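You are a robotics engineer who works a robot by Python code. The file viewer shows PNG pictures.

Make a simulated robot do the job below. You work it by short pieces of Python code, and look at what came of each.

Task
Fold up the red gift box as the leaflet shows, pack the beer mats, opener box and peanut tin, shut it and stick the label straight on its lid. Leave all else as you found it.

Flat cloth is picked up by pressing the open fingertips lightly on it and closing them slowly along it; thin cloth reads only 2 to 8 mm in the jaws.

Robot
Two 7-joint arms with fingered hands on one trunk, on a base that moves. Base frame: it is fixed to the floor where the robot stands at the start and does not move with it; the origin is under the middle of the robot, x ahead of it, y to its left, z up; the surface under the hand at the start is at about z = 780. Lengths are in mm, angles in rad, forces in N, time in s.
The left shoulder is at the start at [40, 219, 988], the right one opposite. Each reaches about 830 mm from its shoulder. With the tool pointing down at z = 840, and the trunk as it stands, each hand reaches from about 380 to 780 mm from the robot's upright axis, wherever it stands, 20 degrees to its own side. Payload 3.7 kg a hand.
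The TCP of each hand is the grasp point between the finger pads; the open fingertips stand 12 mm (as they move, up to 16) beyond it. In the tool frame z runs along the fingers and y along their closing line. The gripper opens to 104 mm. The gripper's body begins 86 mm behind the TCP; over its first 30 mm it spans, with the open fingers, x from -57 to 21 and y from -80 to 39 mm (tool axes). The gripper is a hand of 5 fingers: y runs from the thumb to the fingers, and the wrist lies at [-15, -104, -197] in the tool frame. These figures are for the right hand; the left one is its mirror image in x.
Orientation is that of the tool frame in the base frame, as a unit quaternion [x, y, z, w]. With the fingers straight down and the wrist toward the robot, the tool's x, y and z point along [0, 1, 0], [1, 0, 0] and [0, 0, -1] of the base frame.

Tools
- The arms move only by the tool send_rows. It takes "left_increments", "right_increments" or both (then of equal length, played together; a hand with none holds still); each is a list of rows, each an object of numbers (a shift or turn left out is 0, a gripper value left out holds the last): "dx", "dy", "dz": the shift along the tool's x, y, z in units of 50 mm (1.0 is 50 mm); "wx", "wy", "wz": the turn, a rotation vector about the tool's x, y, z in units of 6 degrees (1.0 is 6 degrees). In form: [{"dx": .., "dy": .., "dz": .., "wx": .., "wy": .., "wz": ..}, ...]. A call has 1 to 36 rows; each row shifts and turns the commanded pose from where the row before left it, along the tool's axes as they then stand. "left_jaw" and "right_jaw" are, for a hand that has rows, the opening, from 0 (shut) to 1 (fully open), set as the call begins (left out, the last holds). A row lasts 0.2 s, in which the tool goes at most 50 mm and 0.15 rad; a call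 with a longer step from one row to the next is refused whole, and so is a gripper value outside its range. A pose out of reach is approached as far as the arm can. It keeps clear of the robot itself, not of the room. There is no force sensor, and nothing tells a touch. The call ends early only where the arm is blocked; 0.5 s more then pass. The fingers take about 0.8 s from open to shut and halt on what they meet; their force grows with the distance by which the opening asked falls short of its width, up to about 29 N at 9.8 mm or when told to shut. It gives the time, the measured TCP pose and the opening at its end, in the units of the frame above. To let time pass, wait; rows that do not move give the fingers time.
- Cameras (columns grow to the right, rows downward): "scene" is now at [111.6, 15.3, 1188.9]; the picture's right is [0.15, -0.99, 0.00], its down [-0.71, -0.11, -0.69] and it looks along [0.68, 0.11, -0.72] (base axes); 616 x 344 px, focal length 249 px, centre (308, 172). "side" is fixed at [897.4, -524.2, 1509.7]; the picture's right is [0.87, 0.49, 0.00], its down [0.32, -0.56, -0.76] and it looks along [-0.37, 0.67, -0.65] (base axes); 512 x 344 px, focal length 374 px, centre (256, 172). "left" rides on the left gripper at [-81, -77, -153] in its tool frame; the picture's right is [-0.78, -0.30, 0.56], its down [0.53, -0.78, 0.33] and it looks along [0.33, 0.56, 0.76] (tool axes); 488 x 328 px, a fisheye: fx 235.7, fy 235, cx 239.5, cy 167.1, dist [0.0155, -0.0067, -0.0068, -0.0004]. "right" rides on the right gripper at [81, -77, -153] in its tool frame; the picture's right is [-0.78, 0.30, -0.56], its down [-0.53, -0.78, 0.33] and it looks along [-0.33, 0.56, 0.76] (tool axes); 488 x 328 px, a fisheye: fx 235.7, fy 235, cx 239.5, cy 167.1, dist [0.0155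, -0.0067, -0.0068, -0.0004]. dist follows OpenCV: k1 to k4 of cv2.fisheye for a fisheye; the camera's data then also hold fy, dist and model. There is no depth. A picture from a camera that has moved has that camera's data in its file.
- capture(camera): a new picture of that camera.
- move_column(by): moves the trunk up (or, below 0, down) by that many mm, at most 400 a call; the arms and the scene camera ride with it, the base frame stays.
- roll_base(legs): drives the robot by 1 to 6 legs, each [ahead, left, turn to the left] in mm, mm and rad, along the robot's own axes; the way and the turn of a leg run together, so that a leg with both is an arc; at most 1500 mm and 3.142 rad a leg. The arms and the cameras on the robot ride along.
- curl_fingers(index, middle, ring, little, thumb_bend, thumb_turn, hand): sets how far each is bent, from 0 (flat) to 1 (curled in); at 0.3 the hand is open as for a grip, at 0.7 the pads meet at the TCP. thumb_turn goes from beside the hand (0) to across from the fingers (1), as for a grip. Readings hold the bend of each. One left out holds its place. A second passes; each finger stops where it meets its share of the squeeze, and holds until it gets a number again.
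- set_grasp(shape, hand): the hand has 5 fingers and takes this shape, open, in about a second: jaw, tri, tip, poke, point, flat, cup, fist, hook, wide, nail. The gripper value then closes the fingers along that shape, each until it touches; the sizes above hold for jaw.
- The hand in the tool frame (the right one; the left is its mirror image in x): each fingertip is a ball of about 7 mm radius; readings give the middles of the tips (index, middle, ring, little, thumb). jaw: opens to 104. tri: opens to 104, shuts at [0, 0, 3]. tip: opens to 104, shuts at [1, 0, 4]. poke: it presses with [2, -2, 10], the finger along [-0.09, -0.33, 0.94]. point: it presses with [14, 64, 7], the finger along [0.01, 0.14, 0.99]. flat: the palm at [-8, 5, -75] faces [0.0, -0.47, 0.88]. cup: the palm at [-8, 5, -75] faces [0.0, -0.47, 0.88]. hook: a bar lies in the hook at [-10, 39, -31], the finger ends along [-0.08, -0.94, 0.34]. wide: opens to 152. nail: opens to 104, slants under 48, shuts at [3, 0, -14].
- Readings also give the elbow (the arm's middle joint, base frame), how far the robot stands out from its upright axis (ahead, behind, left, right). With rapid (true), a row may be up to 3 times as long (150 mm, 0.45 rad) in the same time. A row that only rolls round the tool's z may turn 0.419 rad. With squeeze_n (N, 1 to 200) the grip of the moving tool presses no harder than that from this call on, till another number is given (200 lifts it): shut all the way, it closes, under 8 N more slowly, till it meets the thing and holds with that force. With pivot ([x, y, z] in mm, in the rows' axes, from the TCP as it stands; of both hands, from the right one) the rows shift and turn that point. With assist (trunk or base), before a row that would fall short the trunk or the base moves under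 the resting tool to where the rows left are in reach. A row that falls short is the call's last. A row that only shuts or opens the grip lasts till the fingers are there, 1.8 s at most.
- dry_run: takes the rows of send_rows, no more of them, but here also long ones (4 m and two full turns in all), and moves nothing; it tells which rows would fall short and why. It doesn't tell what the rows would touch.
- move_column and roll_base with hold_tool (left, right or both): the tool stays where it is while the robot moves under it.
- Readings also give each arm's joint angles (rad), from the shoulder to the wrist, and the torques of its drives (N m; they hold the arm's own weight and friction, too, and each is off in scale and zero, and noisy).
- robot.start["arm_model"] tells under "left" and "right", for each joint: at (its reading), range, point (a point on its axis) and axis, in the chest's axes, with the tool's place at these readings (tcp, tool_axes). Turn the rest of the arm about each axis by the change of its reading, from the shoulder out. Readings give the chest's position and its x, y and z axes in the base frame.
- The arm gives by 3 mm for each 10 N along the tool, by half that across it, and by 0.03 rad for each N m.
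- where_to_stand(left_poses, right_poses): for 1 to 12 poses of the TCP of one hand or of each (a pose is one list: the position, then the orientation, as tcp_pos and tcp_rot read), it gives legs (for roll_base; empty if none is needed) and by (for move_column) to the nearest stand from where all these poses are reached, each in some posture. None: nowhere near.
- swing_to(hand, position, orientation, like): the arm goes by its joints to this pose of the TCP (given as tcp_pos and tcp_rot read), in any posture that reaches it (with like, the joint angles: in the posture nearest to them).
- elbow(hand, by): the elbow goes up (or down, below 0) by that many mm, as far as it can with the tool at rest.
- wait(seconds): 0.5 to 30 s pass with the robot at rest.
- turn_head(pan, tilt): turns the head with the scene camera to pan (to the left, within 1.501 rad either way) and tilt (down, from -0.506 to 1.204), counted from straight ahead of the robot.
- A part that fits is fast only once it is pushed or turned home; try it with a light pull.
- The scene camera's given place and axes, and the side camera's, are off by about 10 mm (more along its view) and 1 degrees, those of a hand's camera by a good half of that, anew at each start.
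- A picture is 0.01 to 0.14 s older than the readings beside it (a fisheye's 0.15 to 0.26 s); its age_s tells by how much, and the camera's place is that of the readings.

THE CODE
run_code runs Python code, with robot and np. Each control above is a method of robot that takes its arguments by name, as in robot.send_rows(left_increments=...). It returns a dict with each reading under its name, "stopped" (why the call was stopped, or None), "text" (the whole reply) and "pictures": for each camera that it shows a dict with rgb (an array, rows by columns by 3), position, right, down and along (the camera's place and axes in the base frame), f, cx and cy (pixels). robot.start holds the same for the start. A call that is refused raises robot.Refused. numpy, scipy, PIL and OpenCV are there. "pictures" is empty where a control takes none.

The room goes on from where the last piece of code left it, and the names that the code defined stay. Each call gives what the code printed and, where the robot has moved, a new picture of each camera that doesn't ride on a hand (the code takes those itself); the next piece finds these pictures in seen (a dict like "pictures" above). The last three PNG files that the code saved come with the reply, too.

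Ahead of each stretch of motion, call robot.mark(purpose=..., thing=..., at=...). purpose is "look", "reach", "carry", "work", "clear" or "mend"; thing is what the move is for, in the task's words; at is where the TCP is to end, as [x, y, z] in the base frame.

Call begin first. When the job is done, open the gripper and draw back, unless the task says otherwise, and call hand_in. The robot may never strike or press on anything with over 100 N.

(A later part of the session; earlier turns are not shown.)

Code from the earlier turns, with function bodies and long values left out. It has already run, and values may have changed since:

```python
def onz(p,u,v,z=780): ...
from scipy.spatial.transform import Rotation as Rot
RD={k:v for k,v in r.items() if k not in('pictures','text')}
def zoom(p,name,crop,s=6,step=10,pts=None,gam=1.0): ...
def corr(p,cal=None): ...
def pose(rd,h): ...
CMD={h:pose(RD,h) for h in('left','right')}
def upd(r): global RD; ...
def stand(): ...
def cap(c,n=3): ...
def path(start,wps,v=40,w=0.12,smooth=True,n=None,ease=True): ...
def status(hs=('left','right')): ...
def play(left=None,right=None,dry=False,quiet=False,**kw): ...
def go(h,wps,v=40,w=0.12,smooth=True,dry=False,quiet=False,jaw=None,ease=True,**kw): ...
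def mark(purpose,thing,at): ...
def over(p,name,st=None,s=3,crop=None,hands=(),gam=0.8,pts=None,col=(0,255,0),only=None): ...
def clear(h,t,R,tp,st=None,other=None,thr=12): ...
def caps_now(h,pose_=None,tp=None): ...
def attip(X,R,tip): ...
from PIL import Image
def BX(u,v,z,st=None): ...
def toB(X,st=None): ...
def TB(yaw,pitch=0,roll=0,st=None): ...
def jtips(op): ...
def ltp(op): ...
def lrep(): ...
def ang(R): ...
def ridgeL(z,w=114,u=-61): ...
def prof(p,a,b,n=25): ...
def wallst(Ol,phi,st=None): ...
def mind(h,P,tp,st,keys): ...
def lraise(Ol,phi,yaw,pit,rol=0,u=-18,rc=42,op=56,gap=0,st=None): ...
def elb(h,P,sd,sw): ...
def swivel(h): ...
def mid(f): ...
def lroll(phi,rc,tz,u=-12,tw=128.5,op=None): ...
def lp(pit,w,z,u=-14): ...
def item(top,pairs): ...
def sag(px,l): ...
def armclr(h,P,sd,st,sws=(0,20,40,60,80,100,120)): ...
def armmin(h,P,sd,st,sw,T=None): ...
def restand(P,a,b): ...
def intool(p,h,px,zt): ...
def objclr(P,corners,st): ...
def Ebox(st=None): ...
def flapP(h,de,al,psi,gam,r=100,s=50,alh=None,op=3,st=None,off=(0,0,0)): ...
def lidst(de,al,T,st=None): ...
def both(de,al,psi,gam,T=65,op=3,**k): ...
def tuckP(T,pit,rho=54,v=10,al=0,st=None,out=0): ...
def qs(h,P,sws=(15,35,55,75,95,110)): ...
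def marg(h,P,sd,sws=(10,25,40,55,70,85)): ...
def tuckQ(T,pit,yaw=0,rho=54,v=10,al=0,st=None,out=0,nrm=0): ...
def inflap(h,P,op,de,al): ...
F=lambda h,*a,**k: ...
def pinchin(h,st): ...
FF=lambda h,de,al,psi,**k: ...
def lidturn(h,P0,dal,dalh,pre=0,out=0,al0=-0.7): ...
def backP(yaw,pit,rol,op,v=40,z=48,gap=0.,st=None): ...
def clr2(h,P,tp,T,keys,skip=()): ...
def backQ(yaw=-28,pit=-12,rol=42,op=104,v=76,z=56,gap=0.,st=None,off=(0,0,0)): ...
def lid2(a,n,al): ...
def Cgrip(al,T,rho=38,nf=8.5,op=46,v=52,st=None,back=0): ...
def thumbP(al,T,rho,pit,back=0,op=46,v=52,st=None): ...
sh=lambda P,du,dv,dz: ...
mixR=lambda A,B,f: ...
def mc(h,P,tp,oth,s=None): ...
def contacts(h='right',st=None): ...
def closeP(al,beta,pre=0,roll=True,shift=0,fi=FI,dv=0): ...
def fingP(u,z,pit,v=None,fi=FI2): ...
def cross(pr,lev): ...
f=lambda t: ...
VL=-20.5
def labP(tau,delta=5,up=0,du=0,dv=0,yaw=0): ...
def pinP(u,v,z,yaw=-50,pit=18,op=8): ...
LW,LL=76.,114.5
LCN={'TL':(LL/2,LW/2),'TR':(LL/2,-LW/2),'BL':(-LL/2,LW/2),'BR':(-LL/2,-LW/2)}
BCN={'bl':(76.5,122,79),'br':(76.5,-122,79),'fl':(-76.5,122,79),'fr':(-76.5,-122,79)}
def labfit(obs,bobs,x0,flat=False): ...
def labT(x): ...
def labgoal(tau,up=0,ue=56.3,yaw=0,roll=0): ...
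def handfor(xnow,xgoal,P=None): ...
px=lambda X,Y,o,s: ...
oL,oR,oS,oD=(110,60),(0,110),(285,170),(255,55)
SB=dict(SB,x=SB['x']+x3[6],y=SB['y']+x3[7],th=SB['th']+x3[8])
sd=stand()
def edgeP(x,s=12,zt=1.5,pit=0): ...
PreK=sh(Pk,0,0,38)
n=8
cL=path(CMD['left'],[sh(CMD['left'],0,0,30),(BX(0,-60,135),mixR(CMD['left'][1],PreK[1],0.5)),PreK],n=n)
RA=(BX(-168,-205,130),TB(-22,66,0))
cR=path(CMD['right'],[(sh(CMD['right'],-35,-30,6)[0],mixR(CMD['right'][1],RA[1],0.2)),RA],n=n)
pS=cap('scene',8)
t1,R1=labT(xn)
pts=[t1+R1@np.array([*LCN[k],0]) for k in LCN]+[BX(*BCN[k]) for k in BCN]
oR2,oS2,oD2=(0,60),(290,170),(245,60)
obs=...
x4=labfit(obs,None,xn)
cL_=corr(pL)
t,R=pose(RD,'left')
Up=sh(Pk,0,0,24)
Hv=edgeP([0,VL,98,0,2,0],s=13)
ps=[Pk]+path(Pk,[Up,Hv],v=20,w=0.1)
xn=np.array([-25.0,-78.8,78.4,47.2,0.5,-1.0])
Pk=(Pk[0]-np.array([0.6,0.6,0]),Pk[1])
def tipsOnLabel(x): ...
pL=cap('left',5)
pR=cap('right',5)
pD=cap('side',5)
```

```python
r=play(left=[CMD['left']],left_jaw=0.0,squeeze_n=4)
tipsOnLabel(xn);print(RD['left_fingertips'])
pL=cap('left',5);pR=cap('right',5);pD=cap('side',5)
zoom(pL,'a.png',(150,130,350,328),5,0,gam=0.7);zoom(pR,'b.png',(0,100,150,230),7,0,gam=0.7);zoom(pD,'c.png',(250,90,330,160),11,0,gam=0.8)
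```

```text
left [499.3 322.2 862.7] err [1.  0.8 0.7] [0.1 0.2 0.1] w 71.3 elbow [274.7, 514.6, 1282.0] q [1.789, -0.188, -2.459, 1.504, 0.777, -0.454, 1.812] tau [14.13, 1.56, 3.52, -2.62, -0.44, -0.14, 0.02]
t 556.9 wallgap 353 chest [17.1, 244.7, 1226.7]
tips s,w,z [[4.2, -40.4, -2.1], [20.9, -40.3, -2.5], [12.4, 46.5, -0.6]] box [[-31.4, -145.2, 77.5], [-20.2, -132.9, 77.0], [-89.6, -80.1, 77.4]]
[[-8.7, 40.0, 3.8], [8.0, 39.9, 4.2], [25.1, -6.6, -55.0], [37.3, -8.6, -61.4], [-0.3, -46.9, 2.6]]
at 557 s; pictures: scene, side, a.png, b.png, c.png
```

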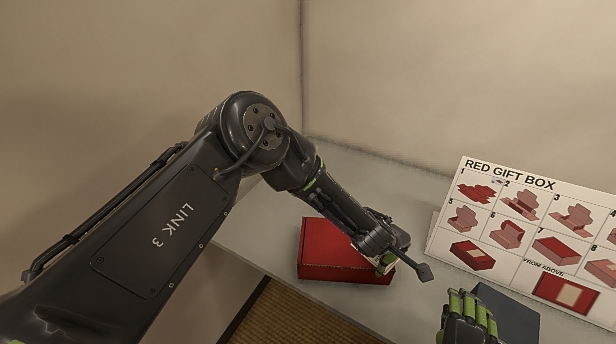

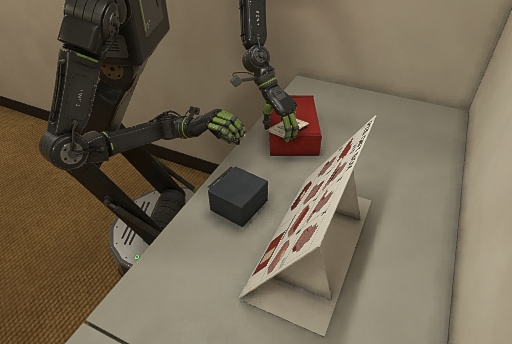

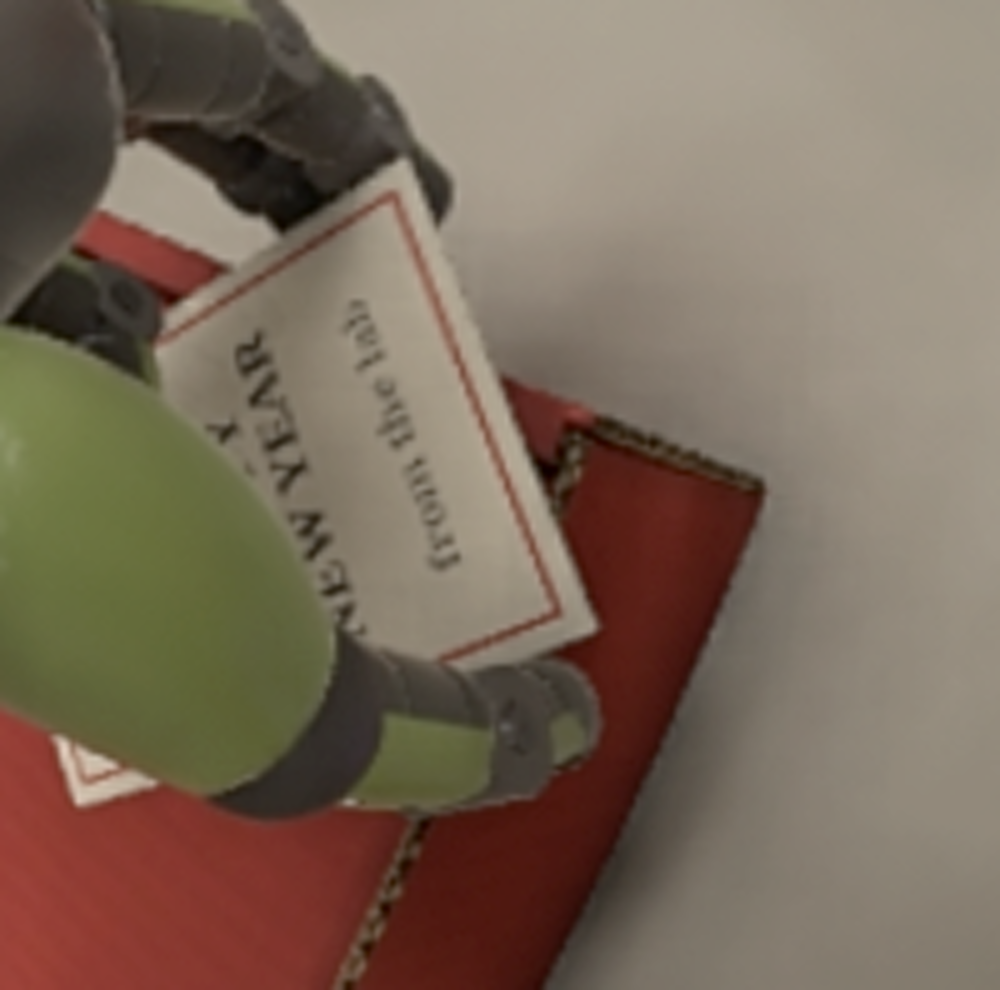

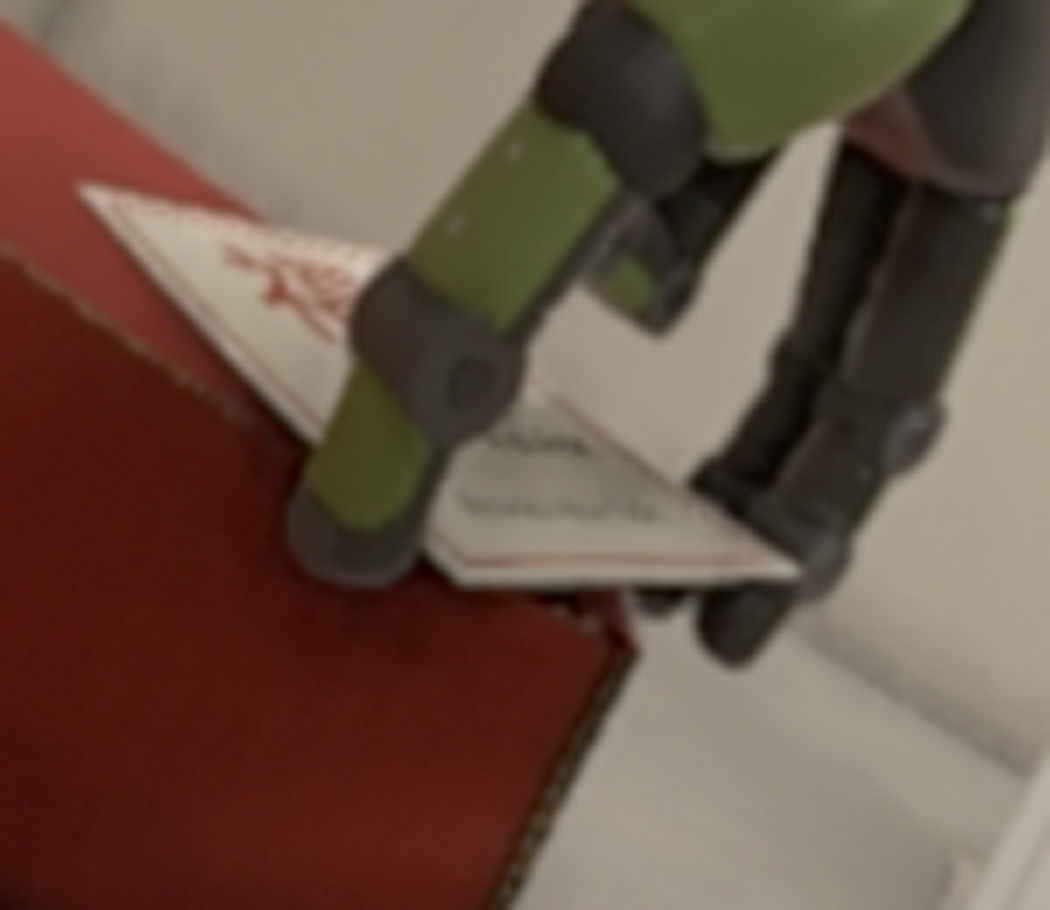

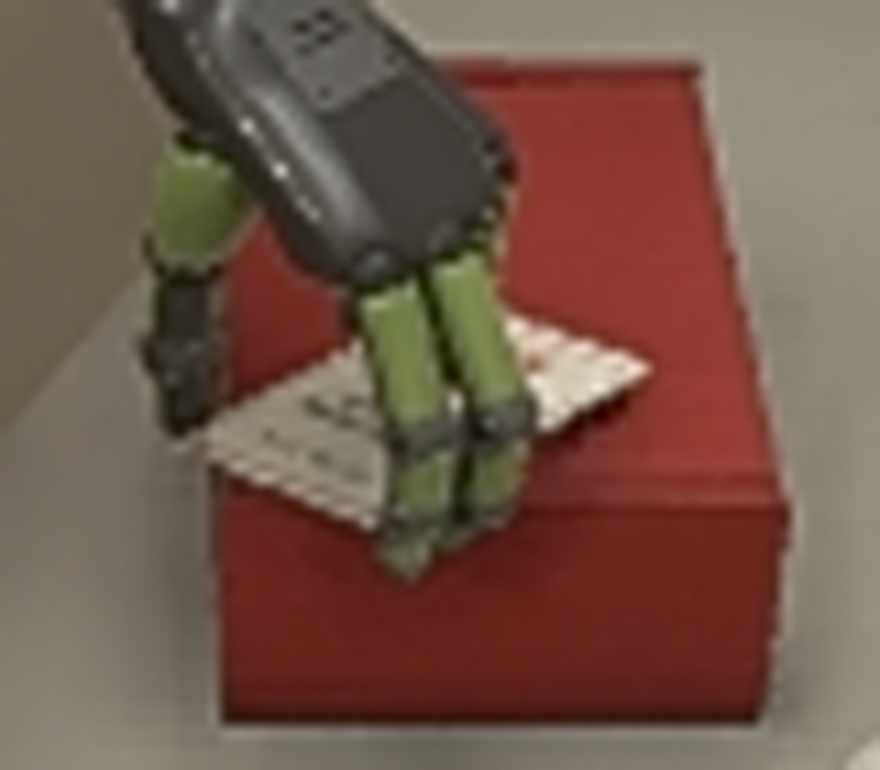

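```python
Up=sh(CMD['left'],0,0,24);mark('mend','label',Up[0])
r=go('left',[Up],v=7,w=0.1);print(RD['left_fingertips'])
pS=cap('scene',8);pL=cap('left',6);pR=cap('right',6);pD=cap('side',8)
zoom(pL,'a.png',(150,130,350,328),5,10,gam=0.7);zoom(pR,'b.png',(0,90,150,220),7,10,gam=0.7)
Image.fromarray(np.hstack([zoom(pS,None,(335,215,415,295),7,10),zoom(pD,None,(255,90,325,160),8,10)])).save('c.png')
```

```text
left [498.9 321.2 885.7] err [ 0.6 -0.2 -0.3] [0.1 0.2 0.1] w 41.8 elbow [269.3, 540.9, 1279.0] q [1.787, -0.105, -2.337, 1.546, 0.878, -0.532, 1.62] tau [14.74, 1.22, 3.89, -2.21, -0.4, 0.03, -0.03]
t 558.4 wallgap 326 chest [16.9, 245.9, 1225.7]
[[-9.6, 27.3, 3.6], [8.7, 22.1, 4.6], [25.1, -6.6, -55.0], [37.2, -8.6, -61.5], [0.3, -32.4, 2.9]]
at 560 s; pictures: scene, side, a.png, b.png, c.png
```

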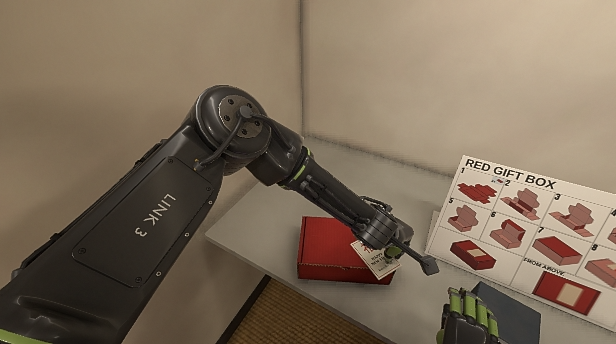

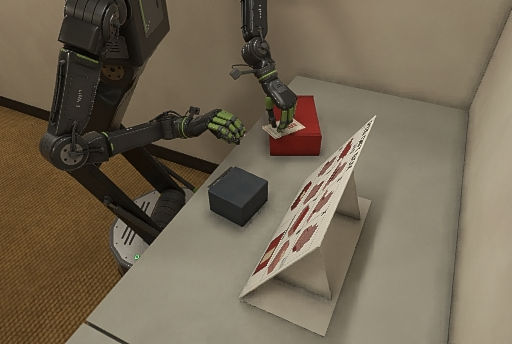

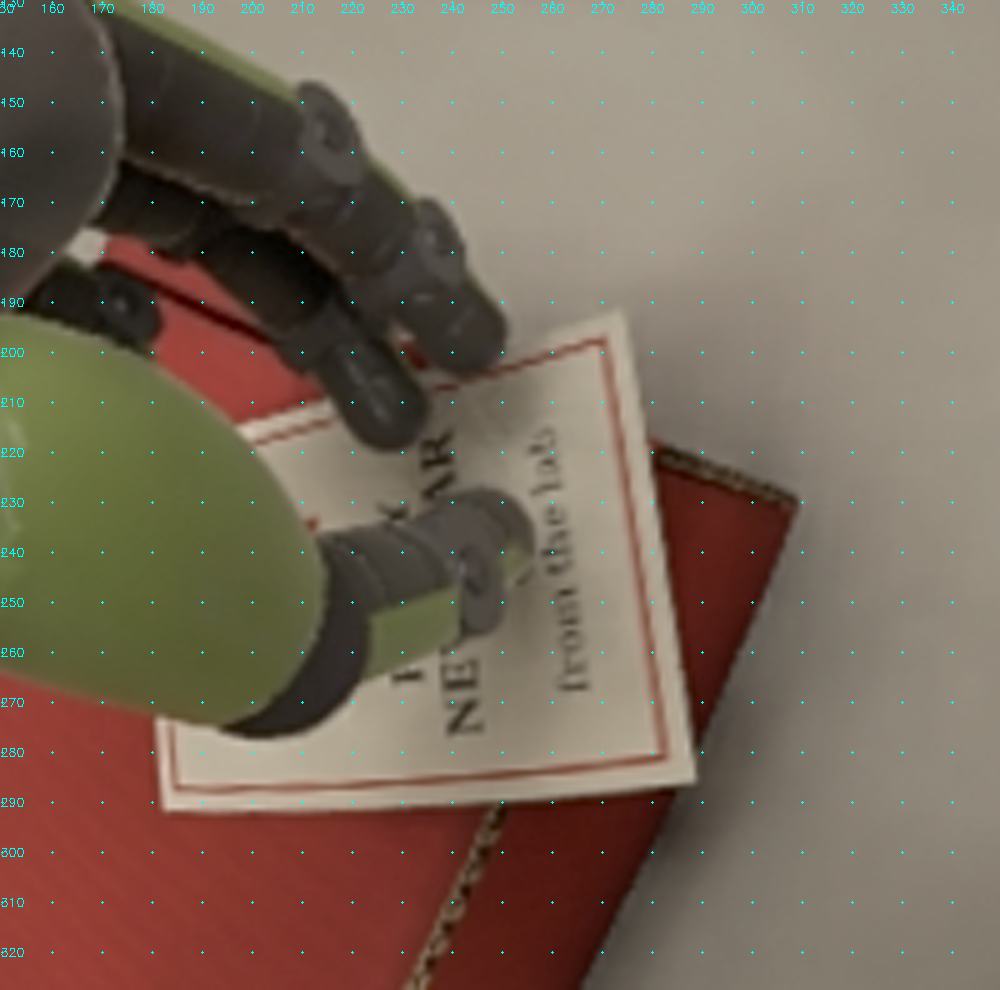

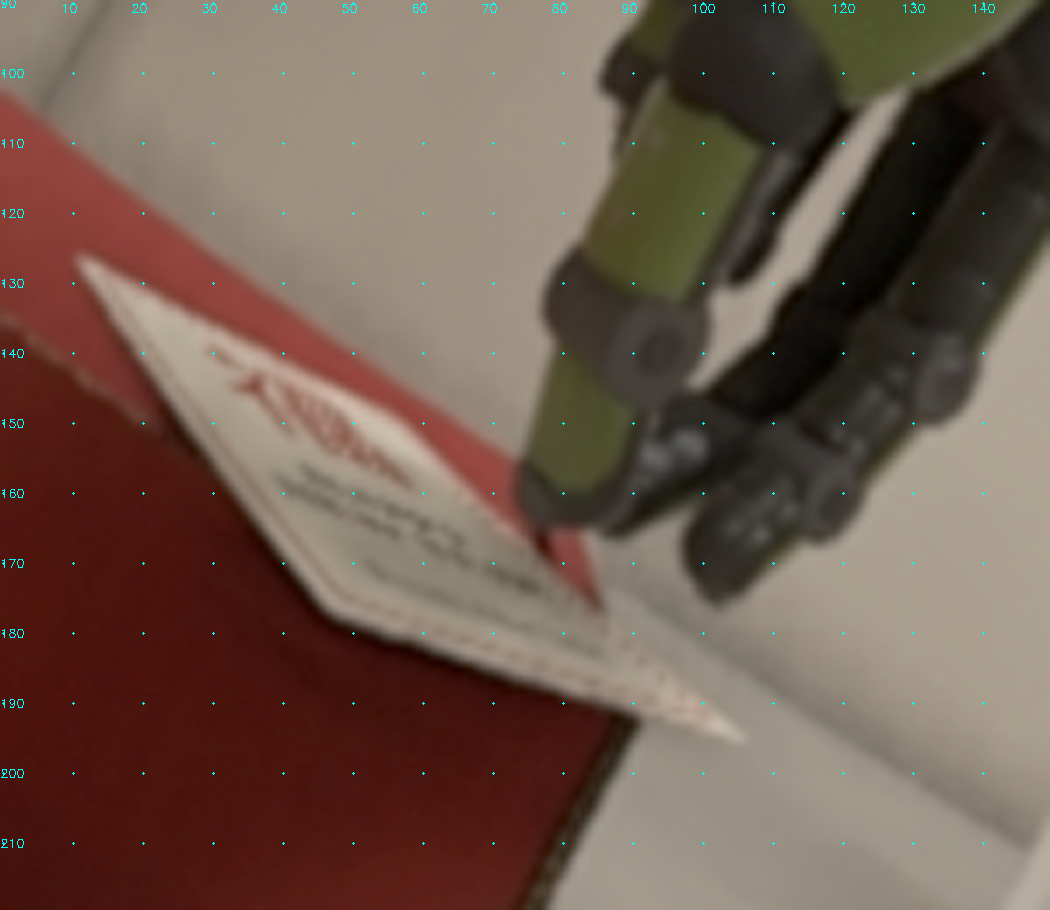

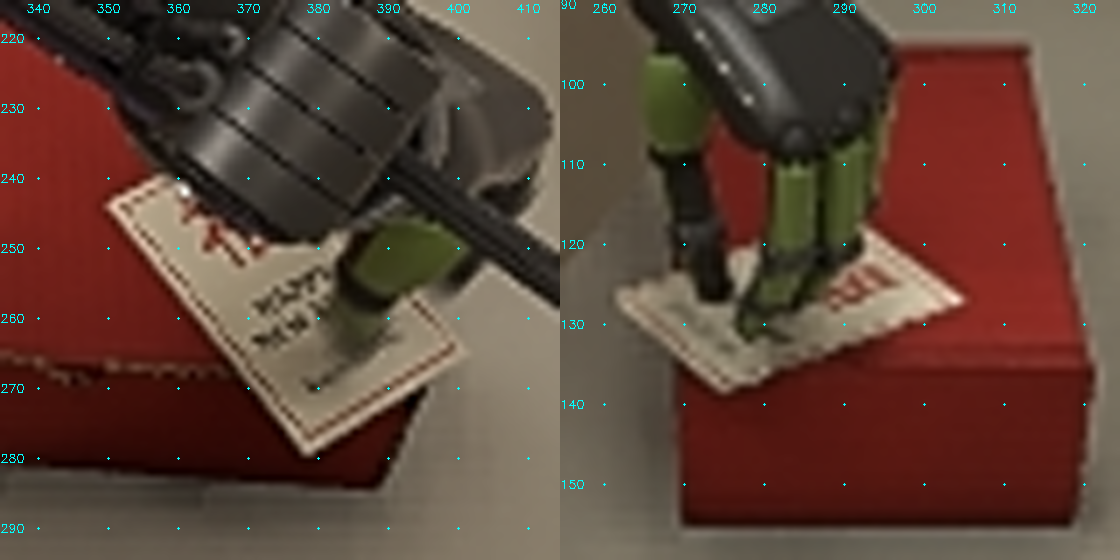

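```python
obs=[(pL,{'BR':(274.0,191.2),'BL':(288.8,285.6),'TL':(182.0,291.8)}),
     (pR,{'TL':(10.2,125.6),'BL':(46.8,178.2),'BR':(107.0,196.0),'TR':(55.8,148.0)}),
     (pS,{'TL':(349.4,243.6),'BL':(378.2,279.8),'BR':(401.8,264.6)}),
     (pD,{'TR':(305.0,127.0),'BR':(275.0,139.0),'BL':(260.6,126.6),'br':(320.9,135.1),'bl':(313.2,95.2)})]
x5=labfit(obs,None,[-40,-80,79,35,1,0]);R_=Rot.from_euler('ZYX',np.radians(x5[3:6])).as_matrix();print({k:(x5[:3]+R_@np.array([*LCN[k],0])).round(1).tolist() for k in LCN})
print(x5[9:].reshape(-1,6).round(1));print(RD['left_width'],RD['right_width'],RD['right_fingertips'])
for s_,w_ in[(12,26),(12,22),(11,18),(10,14),(10,10)]: print(s_,w_,(x5[:3]+R_@np.array([-LL/2+s_,w_,0])).round(1))
```

```text
centre [-36.5 -78.1  78. ] yaw,tilt,roll [33.9  0.2 -1.3] box d [-0.4  0.2 -0.3] rms 0.35
{'TL': [-10.1, -14.7, 77.0], 'TR': [32.2, -77.7, 78.7], 'BL': [-105.2, -78.5, 77.3], 'BR': [-62.9, -141.6, 79.0]}
[[ 0.1  0.   0.1 -0.9 -0.4  0.5]
 [-0.1  0.2 -0.1  1.   0.3 -0.7]
 [-0.  -0.  -0.   0.1 -0.   0. ]
 [ 0.1  0.   0.  -0.1  0.1  0.1]]
41.8 25.4 [[5.7, 19.1, 4.4], [-10.8, 18.4, 4.8], [-26.9, 19.1, -0.1], [-42.8, 21.2, -11.5], [0.6, -19.8, 3.2]]
12 26 [-88.6 -81.7  77.5]
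12 22 [-86.3 -85.1  77.6]
11 18 [-84.9 -88.9  77.7]
10 14 [-83.5 -92.8  77.8]
10 10 [-81.3 -96.1  77.9]
at 560 s; pictures: none, as the robot has not moved
```

```python
sd=stand();xn=x5[:6].copy()
def ttp(op,h='right'):
    q=np.array([[8.7,op/2+7,3.8],[-8.6,op/2+7,4.4],[-25,-7,-55],[-37,-9,-61],[0,-op/2-8,2.8]]);return q*([1,1,1] if h=='right' else [-1,1,1])
def flatP(u,v,z,yaw,pit): return attip(BX(u,v,z),TB(yaw,pit,0),[0,-1,3.2])
for yaw,pit in[(8,84),(0,86),(-6,88),(-12,90)]:
    P=flatP(-89.5,-80.5,82,yaw,pit);P2=flatP(-89.5,VL+27,83,yaw-34,pit)
    print(yaw,pit,clear('right',*P,ttp(30),SB,thr=20),marg('right',P,sd)[:25],'| squared:',clear('right',*P2,ttp(30),SB,thr=20),marg('right',P2,sd)[:25])
for yaw,pit in[(0,86),(0,88),(-8,88)]:
    P=flatP(-89.5,VL,83,yaw,pit);print('centre',yaw,pit,clear('right',*P,ttp(30),SB,thr=20),marg('right',P,sd)[:25])
print(swivel('right'))
```

```text
8 84 wrist/table:3 ft/F:7 ft/T:10 ft/L:13  --  0.27 0.42 0.53 0.56  | squared: ft/F:7 ft/T:9 ft/L:12 0.29 0.25 0.13  --   --  
0 86 wrist/table:6 ft/F:7 ft/T:9 ft/L:13 0.21 0.47 0.60 0.54 0.38  | squared: ft/F:6 ft/T:8 ft/L:12 0.18 0.11 0.01  --   --  
-6 88 ft/F:6 wrist/table:7 ft/T:8 ft/L:12 0.32 0.57 0.56 0.41 0.25  | squared: ft/F:6 ft/T:8 ft/L:11 0.06 0.01  --   --   --  
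-12 90 ft/F:5 ft/T:7 wrist/table:7 ft/L:11 0.41 0.56 0.43 0.28 0.13  | squared: ft/F:5 ft/T:7 ft/L:11  --   --   --   --   --  
centre 0 86 ft/F:7 ft/T:9 ft/L:12 0.38 0.62 0.58 0.43 0.27 
centre 0 88 ft/F:6 ft/T:8 ft/L:11 0.34 0.59 0.55 0.41 0.25 
centre -8 88 ft/F:6 ft/T:8 ft/L:11 0.48 0.55 0.42 0.27 0.12 
33
at 560 s; pictures: none, as the robot has not moved
```

```python
P1=flatP(-89.5,-80.5,83,5,82)
t1,R1=labT(xn);pc=P1[0]+P1[1]@np.array([0,-1,3.2]);lw=R1.T@(pc-t1)+[LL/2,0,0];print('pinch on label',lw.round(1))
YW=6;e=np.radians(YW);nearmid=np.array([-102.5,VL-4]);pin=nearmid+lw[0]*np.array([np.cos(e),np.sin(e)])+lw[1]*np.array([-np.sin(e),np.cos(e)])
P2=flatP(pin[0],pin[1],98,5-(xn[3]-YW),82);print(pin)
for P in(P1,P2): print(clear('right',*P,ttp(30),SB,thr=20),marg('right',P,sd)[:25])
Pre1=sh(P1,-36,-4,2);WaitL=attip(BX(-45,95,140),TB(-86,3,0),[0,0,3])
cR=path(CMD['right'],[(BX(-165,-140,112),mixR(CMD['right'][1],Pre1[1],0.55)),Pre1],n=9);cL=path(CMD['left'],[sh(CMD['left'],4,20,26),WaitL],n=9)
for a_,b_ in zip(cL,cR): print(toB(a_[0]).round(),clear('left',*a_,ttp(104,'left'),SB,caps_now('right',b_,ttp(40)),thr=25),marg('left',a_,sd,sws=(80,100,120,140))[:20],'|',toB(b_[0]).round(),clear('right',*b_,ttp(40),SB,thr=20),marg('right',b_,sd)[:20])
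print(clear('right',*CMD['right'],ttp(104),SB,thr=40))
r=play(left=cL,right=cR,dry=True)
```

```text
pinch on label [11.9 27.4  5.5]
[-93.54109617   4.02502657]
ft/F:8 ft/T:10 wrist/table:11 ft/L:13 0.11 0.39 0.54 0.63 0.54 
ft/F:12 ft/T:14 ft/L:14 0.37 0.34 0.19 0.04  --  
[ -54. -103.  119.]  0.59 0.55 0.43 0.18 | [-170. -198.  129.]  0.48 0.48 0.48 0.47 
[-50. -79. 132.]  0.67 0.65 0.43 0.17 | [-173. -183.  125.]  0.52 0.52 0.52 0.48 
[-47. -55. 136.]  0.76 0.73 0.42 0.14 | [-173. -168.  121.]  0.56 0.56 0.56 0.49 
[-45. -30. 138.]  0.79 0.73 0.40 0.11 | [-170. -153.  117.]  0.58 0.62 0.62 0.52 
[-44.  -5. 140.]  0.78 0.73 0.38 0.08 | [-164. -139.  112.]  0.48 0.68 0.68 0.56 
[-43.  22. 142.]  0.78 0.73 0.36 0.05 | [-156. -124.  106.]  0.37 0.63 0.75 0.60 
[-43.  50. 142.]  0.79 0.74 0.34  --  | [-147. -109.   98.]  0.27 0.54 0.71 0.62 
[-44.  80. 143.]  0.81 0.74 0.32  --  | [-135.  -93.   91.]  0.17 0.45 0.62 0.65 
[-45.  95. 143.]  0.82 0.75 0.31  --  | [-128.  -85.   86.]  0.12 0.41 0.57 0.66 
ft/disp:37
every row is in reach
left fingertips at the last pose, as now bent (base frame): [[407.0, 496.0, 920.0], [419.0, 510.0, 920.0], [425.0, 530.0, 978.0], [435.0, 538.0, 985.0], [402.0, 521.0, 920.0]]
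right fingertips at the last pose, as now bent (base frame): [[424.0, 321.0, 886.0], [433.0, 307.0, 886.0], [439.0, 291.0, 887.0], [438.0, 272.0, 891.0], [422.0, 313.0, 848.0]]
at 560 s; pictures: scene, side
```

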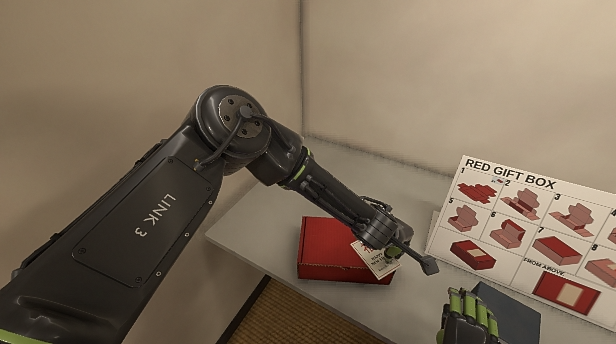

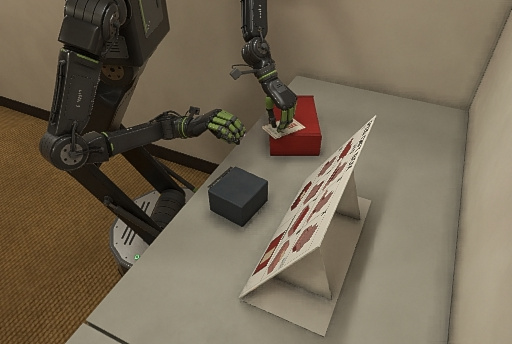

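```python
mark('mend','label',Pre1[0])
r=upd(robot.set_grasp(shape='tri',hand='right'))
r=play(left=cL,right=cR,left_jaw=1.0,right_jaw=34/104,squeeze_n=10);print(RD['right_fingertips'],RD['left_fingertips'],swivel('left'),swivel('right'))
pS=cap('scene',8);pD=cap('side',8);pL=cap('left',6);pR=cap('right',6)
t1,R1=labT(xn);pts=[t1+R1@np.array([*LCN[k],0]) for k in LCN]+[BX(*BCN[k]) for k in BCN]
Image.fromarray(np.hstack([over(pS,None,None,s=5,crop=(290,180,425,310),pts=pts,gam=1),over(pD,None,None,s=6,crop=(245,60,335,169),pts=pts,gam=1)[:650]])).save('a.png')
over(pL,'b.png',None,s=3,crop=(110,30,488,328),pts=pts);over(pR,'c.png',None,s=4,crop=(40,110,340,328),pts=pts,gam=0.7)
```

```text
left [410.9 507.1 924.5] err [ 1.9 -1.8  0.5] [-0.  -0.2 -0. ] w 103.0 elbow [121.5, 742.1, 1223.7] q [1.599, 0.73, -1.958, 1.702, 2.026, -0.604, -0.745] tau [13.34, 0.14, 5.95, -0.16, 0.09, 0.58, 0.05]
right [422.6 310.6 868.6] err [ 0.8 -0.1  0.3] [ 0.   0.2 -0.2] w 35.3 elbow [198.9, -63.6, 938.1] q [-0.005, 0.513, -1.045, 1.557, -2.14, -1.229, 2.389] tau [3.71, 2.2, 3.42, 5.84, -0.6, -0.9, 0.17]
t 563.5 wallgap 116 chest [16.9, 247.8, 1222.2]
[[8.0, 24.2, 3.5], [-8.9, 23.4, 3.8], [-24.6, -7.0, -55.2], [-37.0, -7.8, -61.5], [-0.1, -25.5, 3.0]] [[-9.6, 57.3, 3.5], [7.7, 59.2, 4.3], [24.7, -6.2, -56.2], [37.4, -8.2, -61.6], [0.1, -60.0, 2.2]] 105 45
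at 563 s; pictures: scene, side, a.png, b.png, c.png
```

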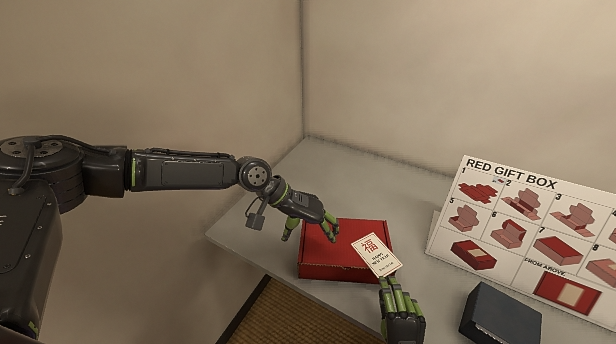

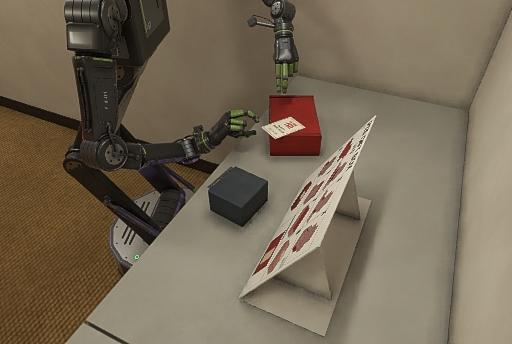

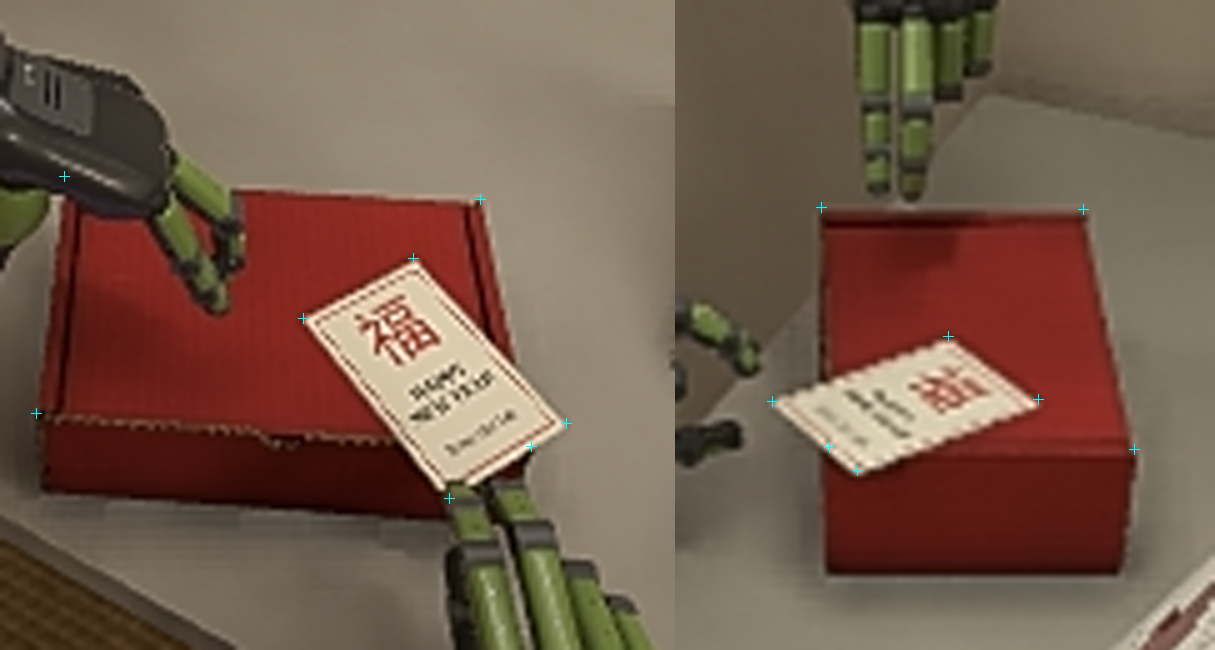

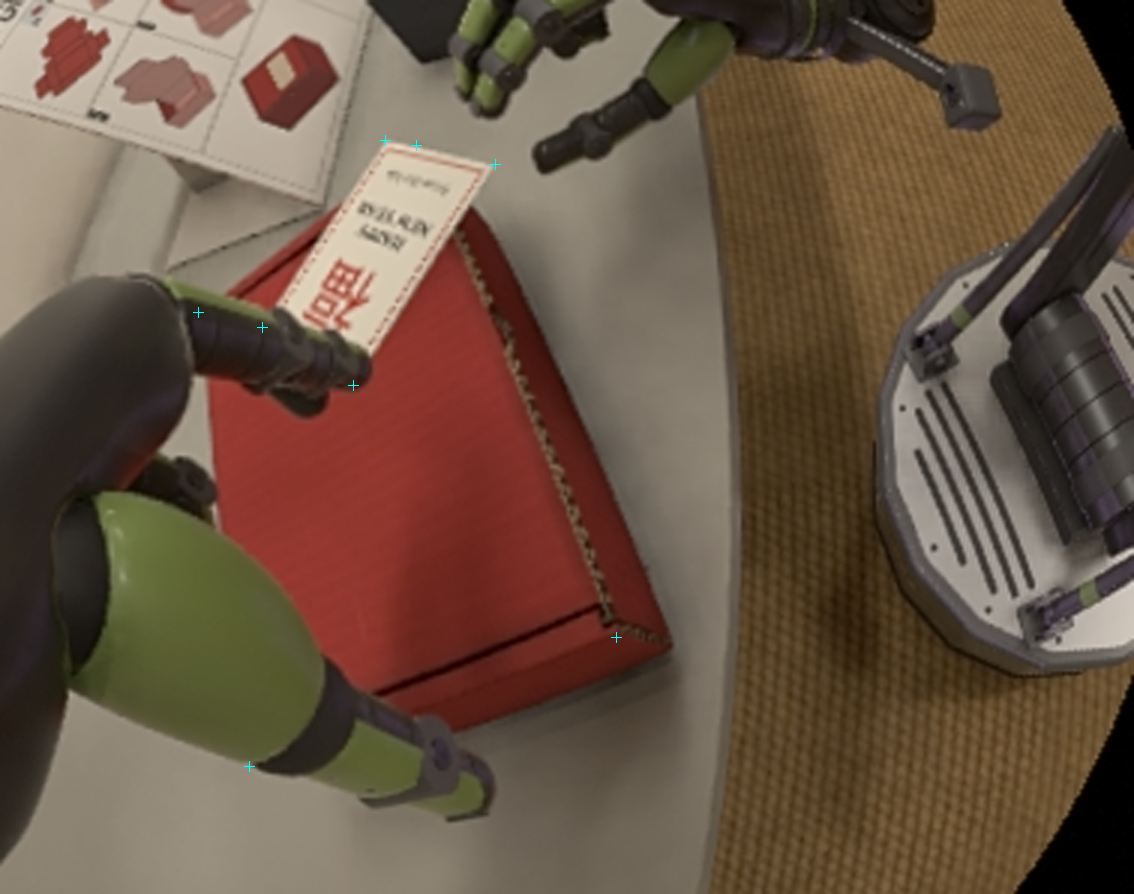

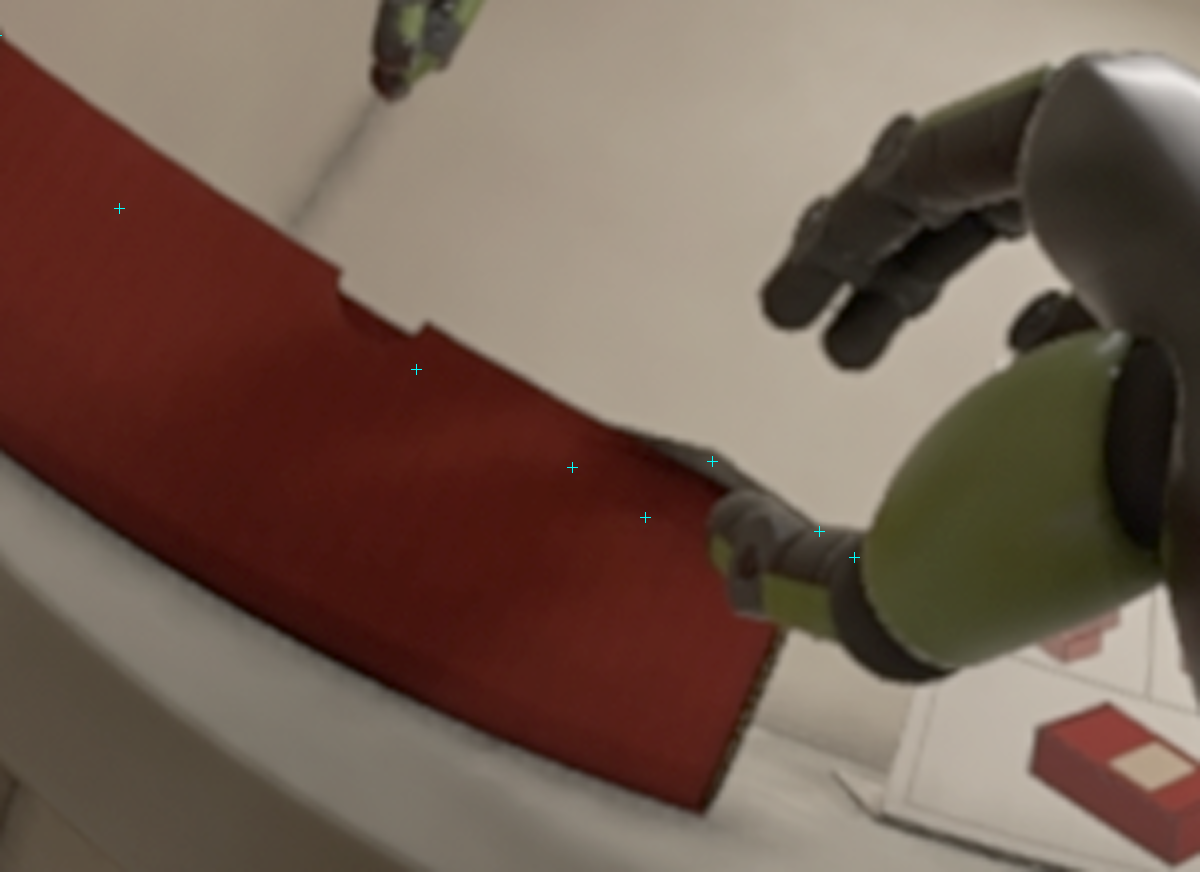

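```python
P1=flatP(-90.3,-80.5,83,5,82);mark('mend','label',P1[0])
r=go('right',[P1],v=14,w=0.1,quiet=True)
t,R=pose(RD,'right');print([toB(t+R@np.array(q)).round(1).tolist() for q in np.array(RD['right_fingertips'])[[0,1,4]]])
r=play(right=[CMD['right']],right_jaw=0.0,squeeze_n=10,quiet=True)
Pu=sh(P1,0,0,20);r=go('right',[Pu],v=10,w=0.1);print(RD['right_fingertips'])
pS=cap('scene',8);pD=cap('side',8);pL=cap('left',6);pR=cap('right',6)
Image.fromarray(np.hstack([zoom(pS,None,(335,215,415,295),7,10),zoom(pD,None,(250,90,320,160),8,10)])).save('a.png')
zoom(pL,'b.png',(180,50,320,180),7,10,gam=0.8);zoom(pR,'c.png',(130,150,290,280),7,10,gam=0.7)
```

```text
[[-84.9, -71.0, 107.6], [-83.3, -87.8, 106.7], [-91.7, -79.4, 58.5]]
right [452.3 331.9 884.9] err [ 1.5  0.9 -1.4] [-0.1  0.2 -0.4] w 0.0 elbow [214.0, -51.0, 936.0] q [0.066, 0.49, -1.021, 1.566, -2.089, -1.148, 2.367] tau [5.82, 1.48, 3.57, 5.45, -0.72, -0.98, 0.19]
t 568.1 wallgap 116 chest [17.1, 247.9, 1222.2]
[[8.1, 1.2, 4.0], [-9.7, 1.0, 2.5], [-25.4, -5.0, -63.7], [-35.2, -6.8, -69.4], [-0.9, -9.7, 1.8]]
at 568 s; pictures: scene, side, a.png, b.png, c.png
```

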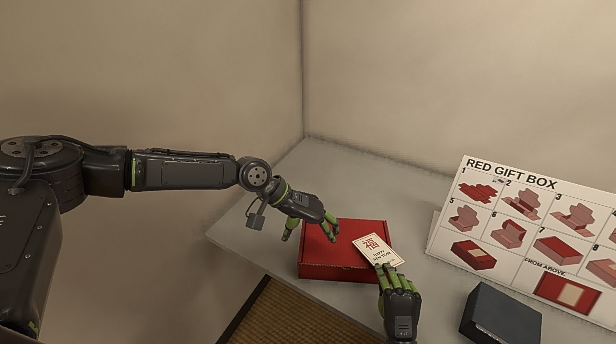

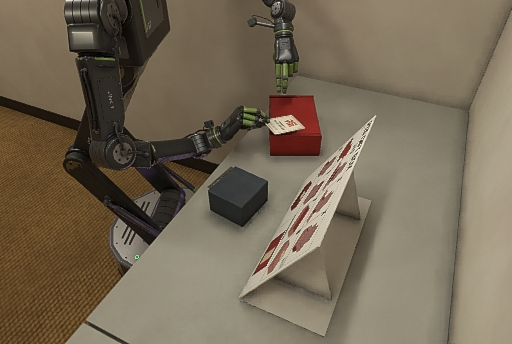

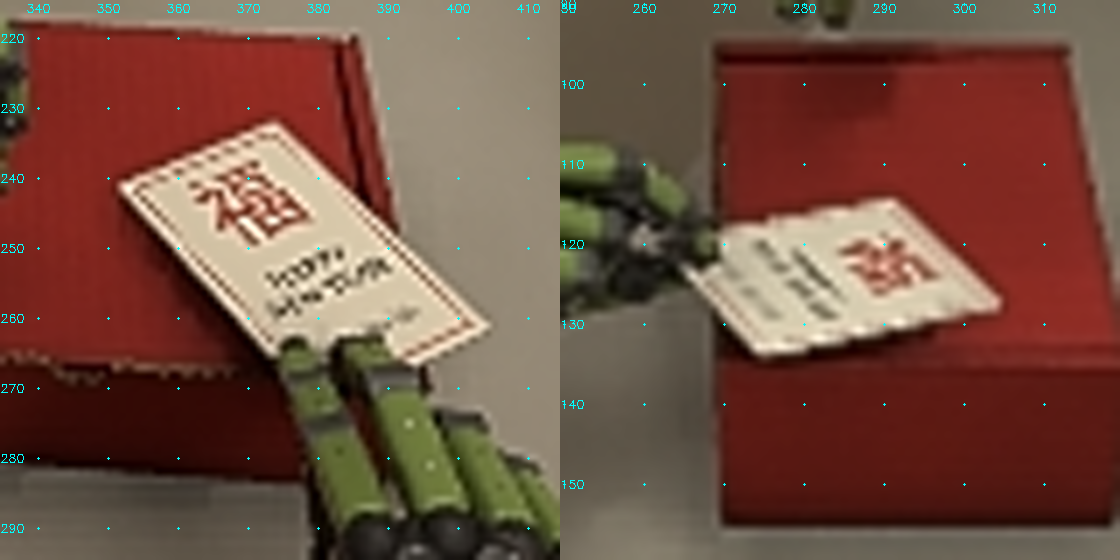

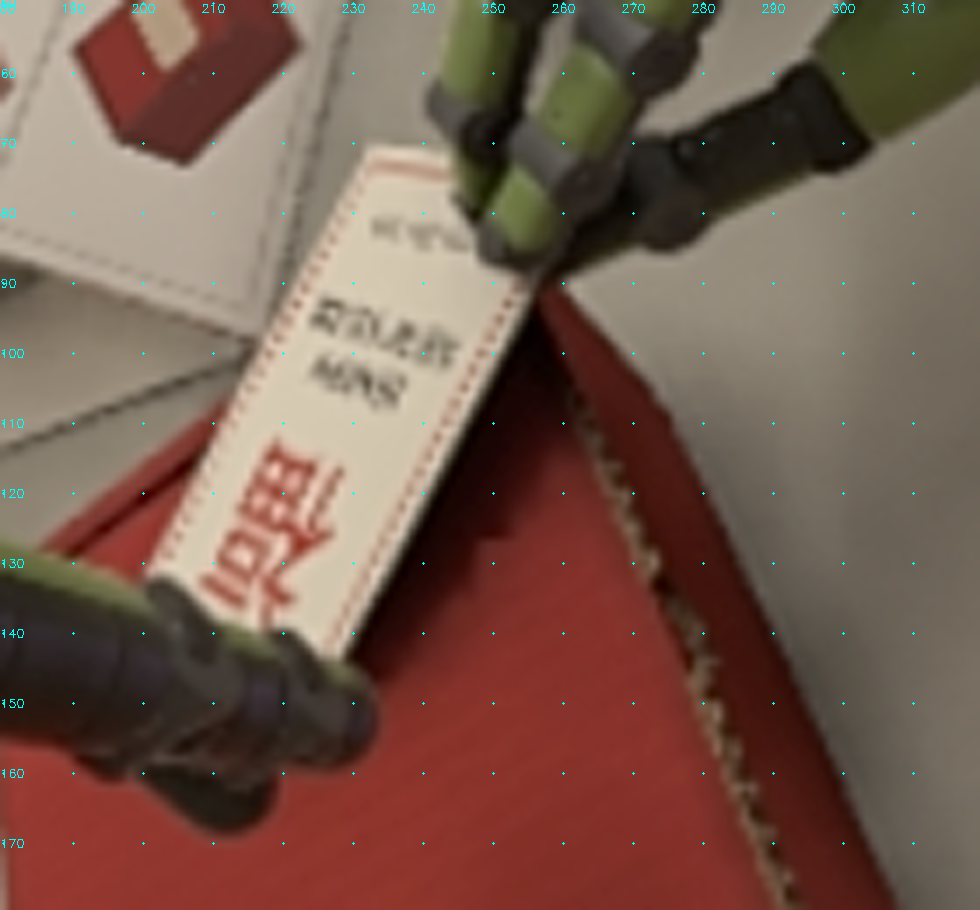

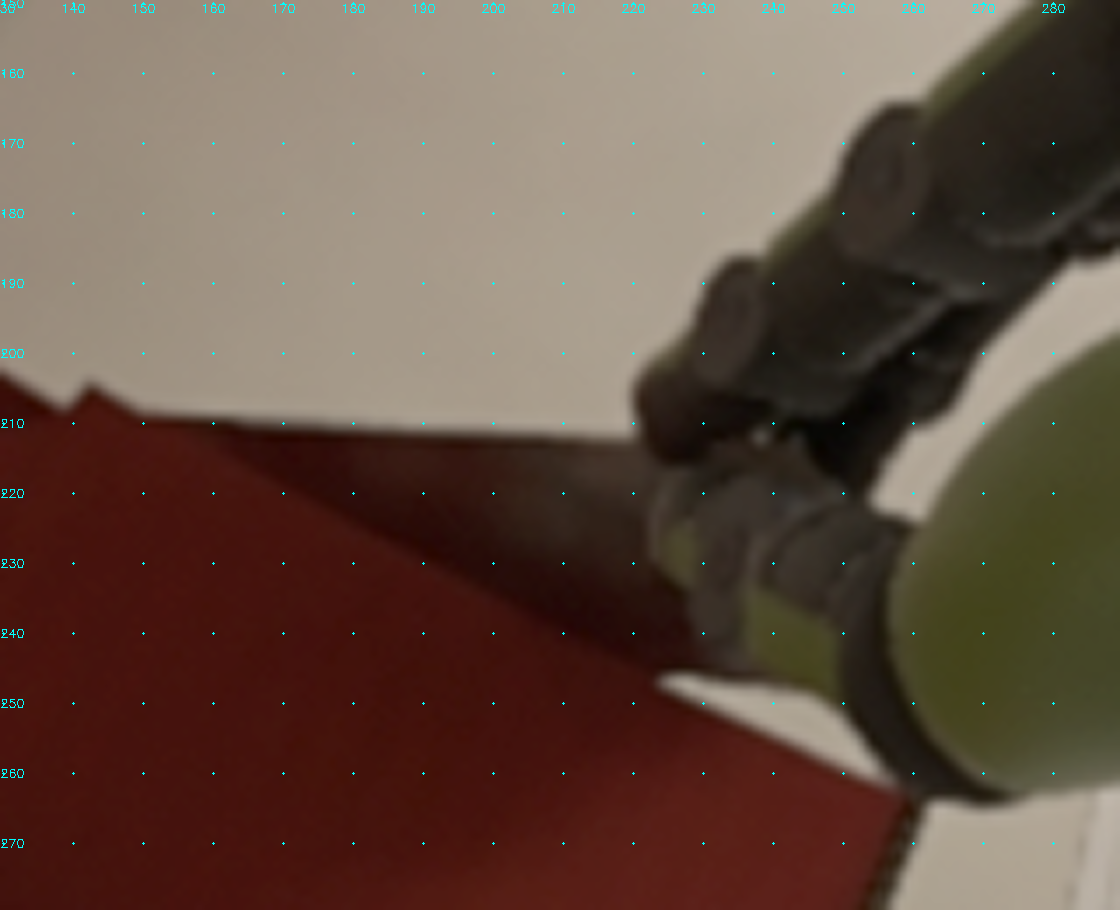

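```python
obs=[(pL,{'BR':(231.8,70.2),'fl':px(616,628,(110,30),3)}),
     (pS,{'TL':(351.0,241.0),'TR':(373.8,231.8),'BR':(404.6,261.2),'br':(385.6,219.4)}),
     (pD,{'TL':(291.0,114.0),'TR':(304.6,127.8),'BR':(273.8,134.0),'br':(320.9,135.1),'bl':(313.2,95.2)})]
x6=labfit(obs,None,[-36,-78,88,34,10,5]);R_=Rot.from_euler('ZYX',np.radians(x6[3:6])).as_matrix();print({k:(x6[:3]+R_@np.array([*LCN[k],0])).round(1).tolist() for k in LCN})
tipsR=lambda x:(((pose(RD,'right')[0]+np.array(RD['right_fingertips'])[[0,1,4]]@pose(RD,'right')[1].T-labT(x)[0])@labT(x)[1])+[LL/2,0,0]).round(1).tolist()
print(tipsR(x6))
def sq(tau,yaw,unear=-103.5,v=VL-3,up=0):
    t=np.radians(tau);e=np.radians(yaw);c=np.array([unear,v])+LL/2*np.cos(t)*np.array([np.cos(e),np.sin(e)]);return [c[0],c[1],76.3+up+LL/2*np.sin(t),yaw,tau,0]
for tau,yaw in[(8,8),(6,8),(10,8),(8,12)]:
    G=handfor(x6,sq(tau,yaw));print(tau,yaw,np.round(ang(G[1])),toB(G[0]).round(),clear('right',*G,ttp(30),SB,caps_now('left'),thr=20),marg('right',G,sd)[:25])
```

```text
centre [-36.4 -77.5  90.3] yaw,tilt,roll [31.7  8.8  6. ] box d [ 0.7 -1.8  0.4] rms 0.4
{'TL': [-7.6, -15.3, 85.4], 'TR': [31.1, -80.2, 77.6], 'BL': [-103.8, -74.7, 103.0], 'BR': [-65.2, -139.7, 95.2]}
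[[14.3, 32.0, 3.5], [5.0, 16.8, 3.6], [8.6, 24.6, -7.3]]
8 8 [30. 83. -5.] [-102.    5.   95.] ft/F:17 ft/T:18 ft/L:18 0.42 0.43 0.28 0.13  --  
6 8 [38. 85. -4.] [-102.    5.   91.] ft/F:16 ft/T:18 ft/L:18 0.40 0.40 0.26 0.11  --  
10 8 [25. 81. -6.] [-101.    5.   99.] ft/F:17 ft/T:19 ft/L:19 0.44 0.46 0.31 0.15  --  
8 12 [34. 83. -5.] [-104.    5.   95.] ft/F:18 0.46 0.50 0.35 0.19 0.03
at 568 s; pictures: none, as the robot has not moved
```

```python
Gm=handfor(x6,[-38,-66,98,28,7,1]);Gh=handfor(x6,sq(7,8,up=8));G=handfor(x6,sq(7,8,up=0.5))
mark('mend','label',G[0])
r=go('right',[Gm,Gh,G],v=22,w=0.1,quiet=True)
r=play(right=[G],right_jaw=42/104)
pS=cap('scene',8);pD=cap('side',8);pL=cap('left',6);pR=cap('right',6)
Image.fromarray(np.hstack([zoom(pS,None,(310,215,390,295),7,10),zoom(pD,None,(250,80,320,150),8,10)])).save('a.png')
zoom(pL,'b.png',(190,70,340,210),7,10,gam=0.8);zoom(pR,'c.png',(130,150,310,290),6,10,gam=0.7)
```

```text
right [402.8 404.4 874.1] err [ 0.   2.3 -0.8] [-0.2  0.1 -0.1] w 42.4 elbow [153.5, 83.5, 906.7] q [0.042, 0.007, -0.997, 1.183, -2.225, -1.445, 2.019] tau [4.82, -5.43, 1.5, 5.88, -0.78, -0.62, 0.17]
t 571.7 wallgap 117 chest [16.2, 250.2, 1225.5]
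at 572 s; pictures: scene, side, a.png, b.png, c.png
```

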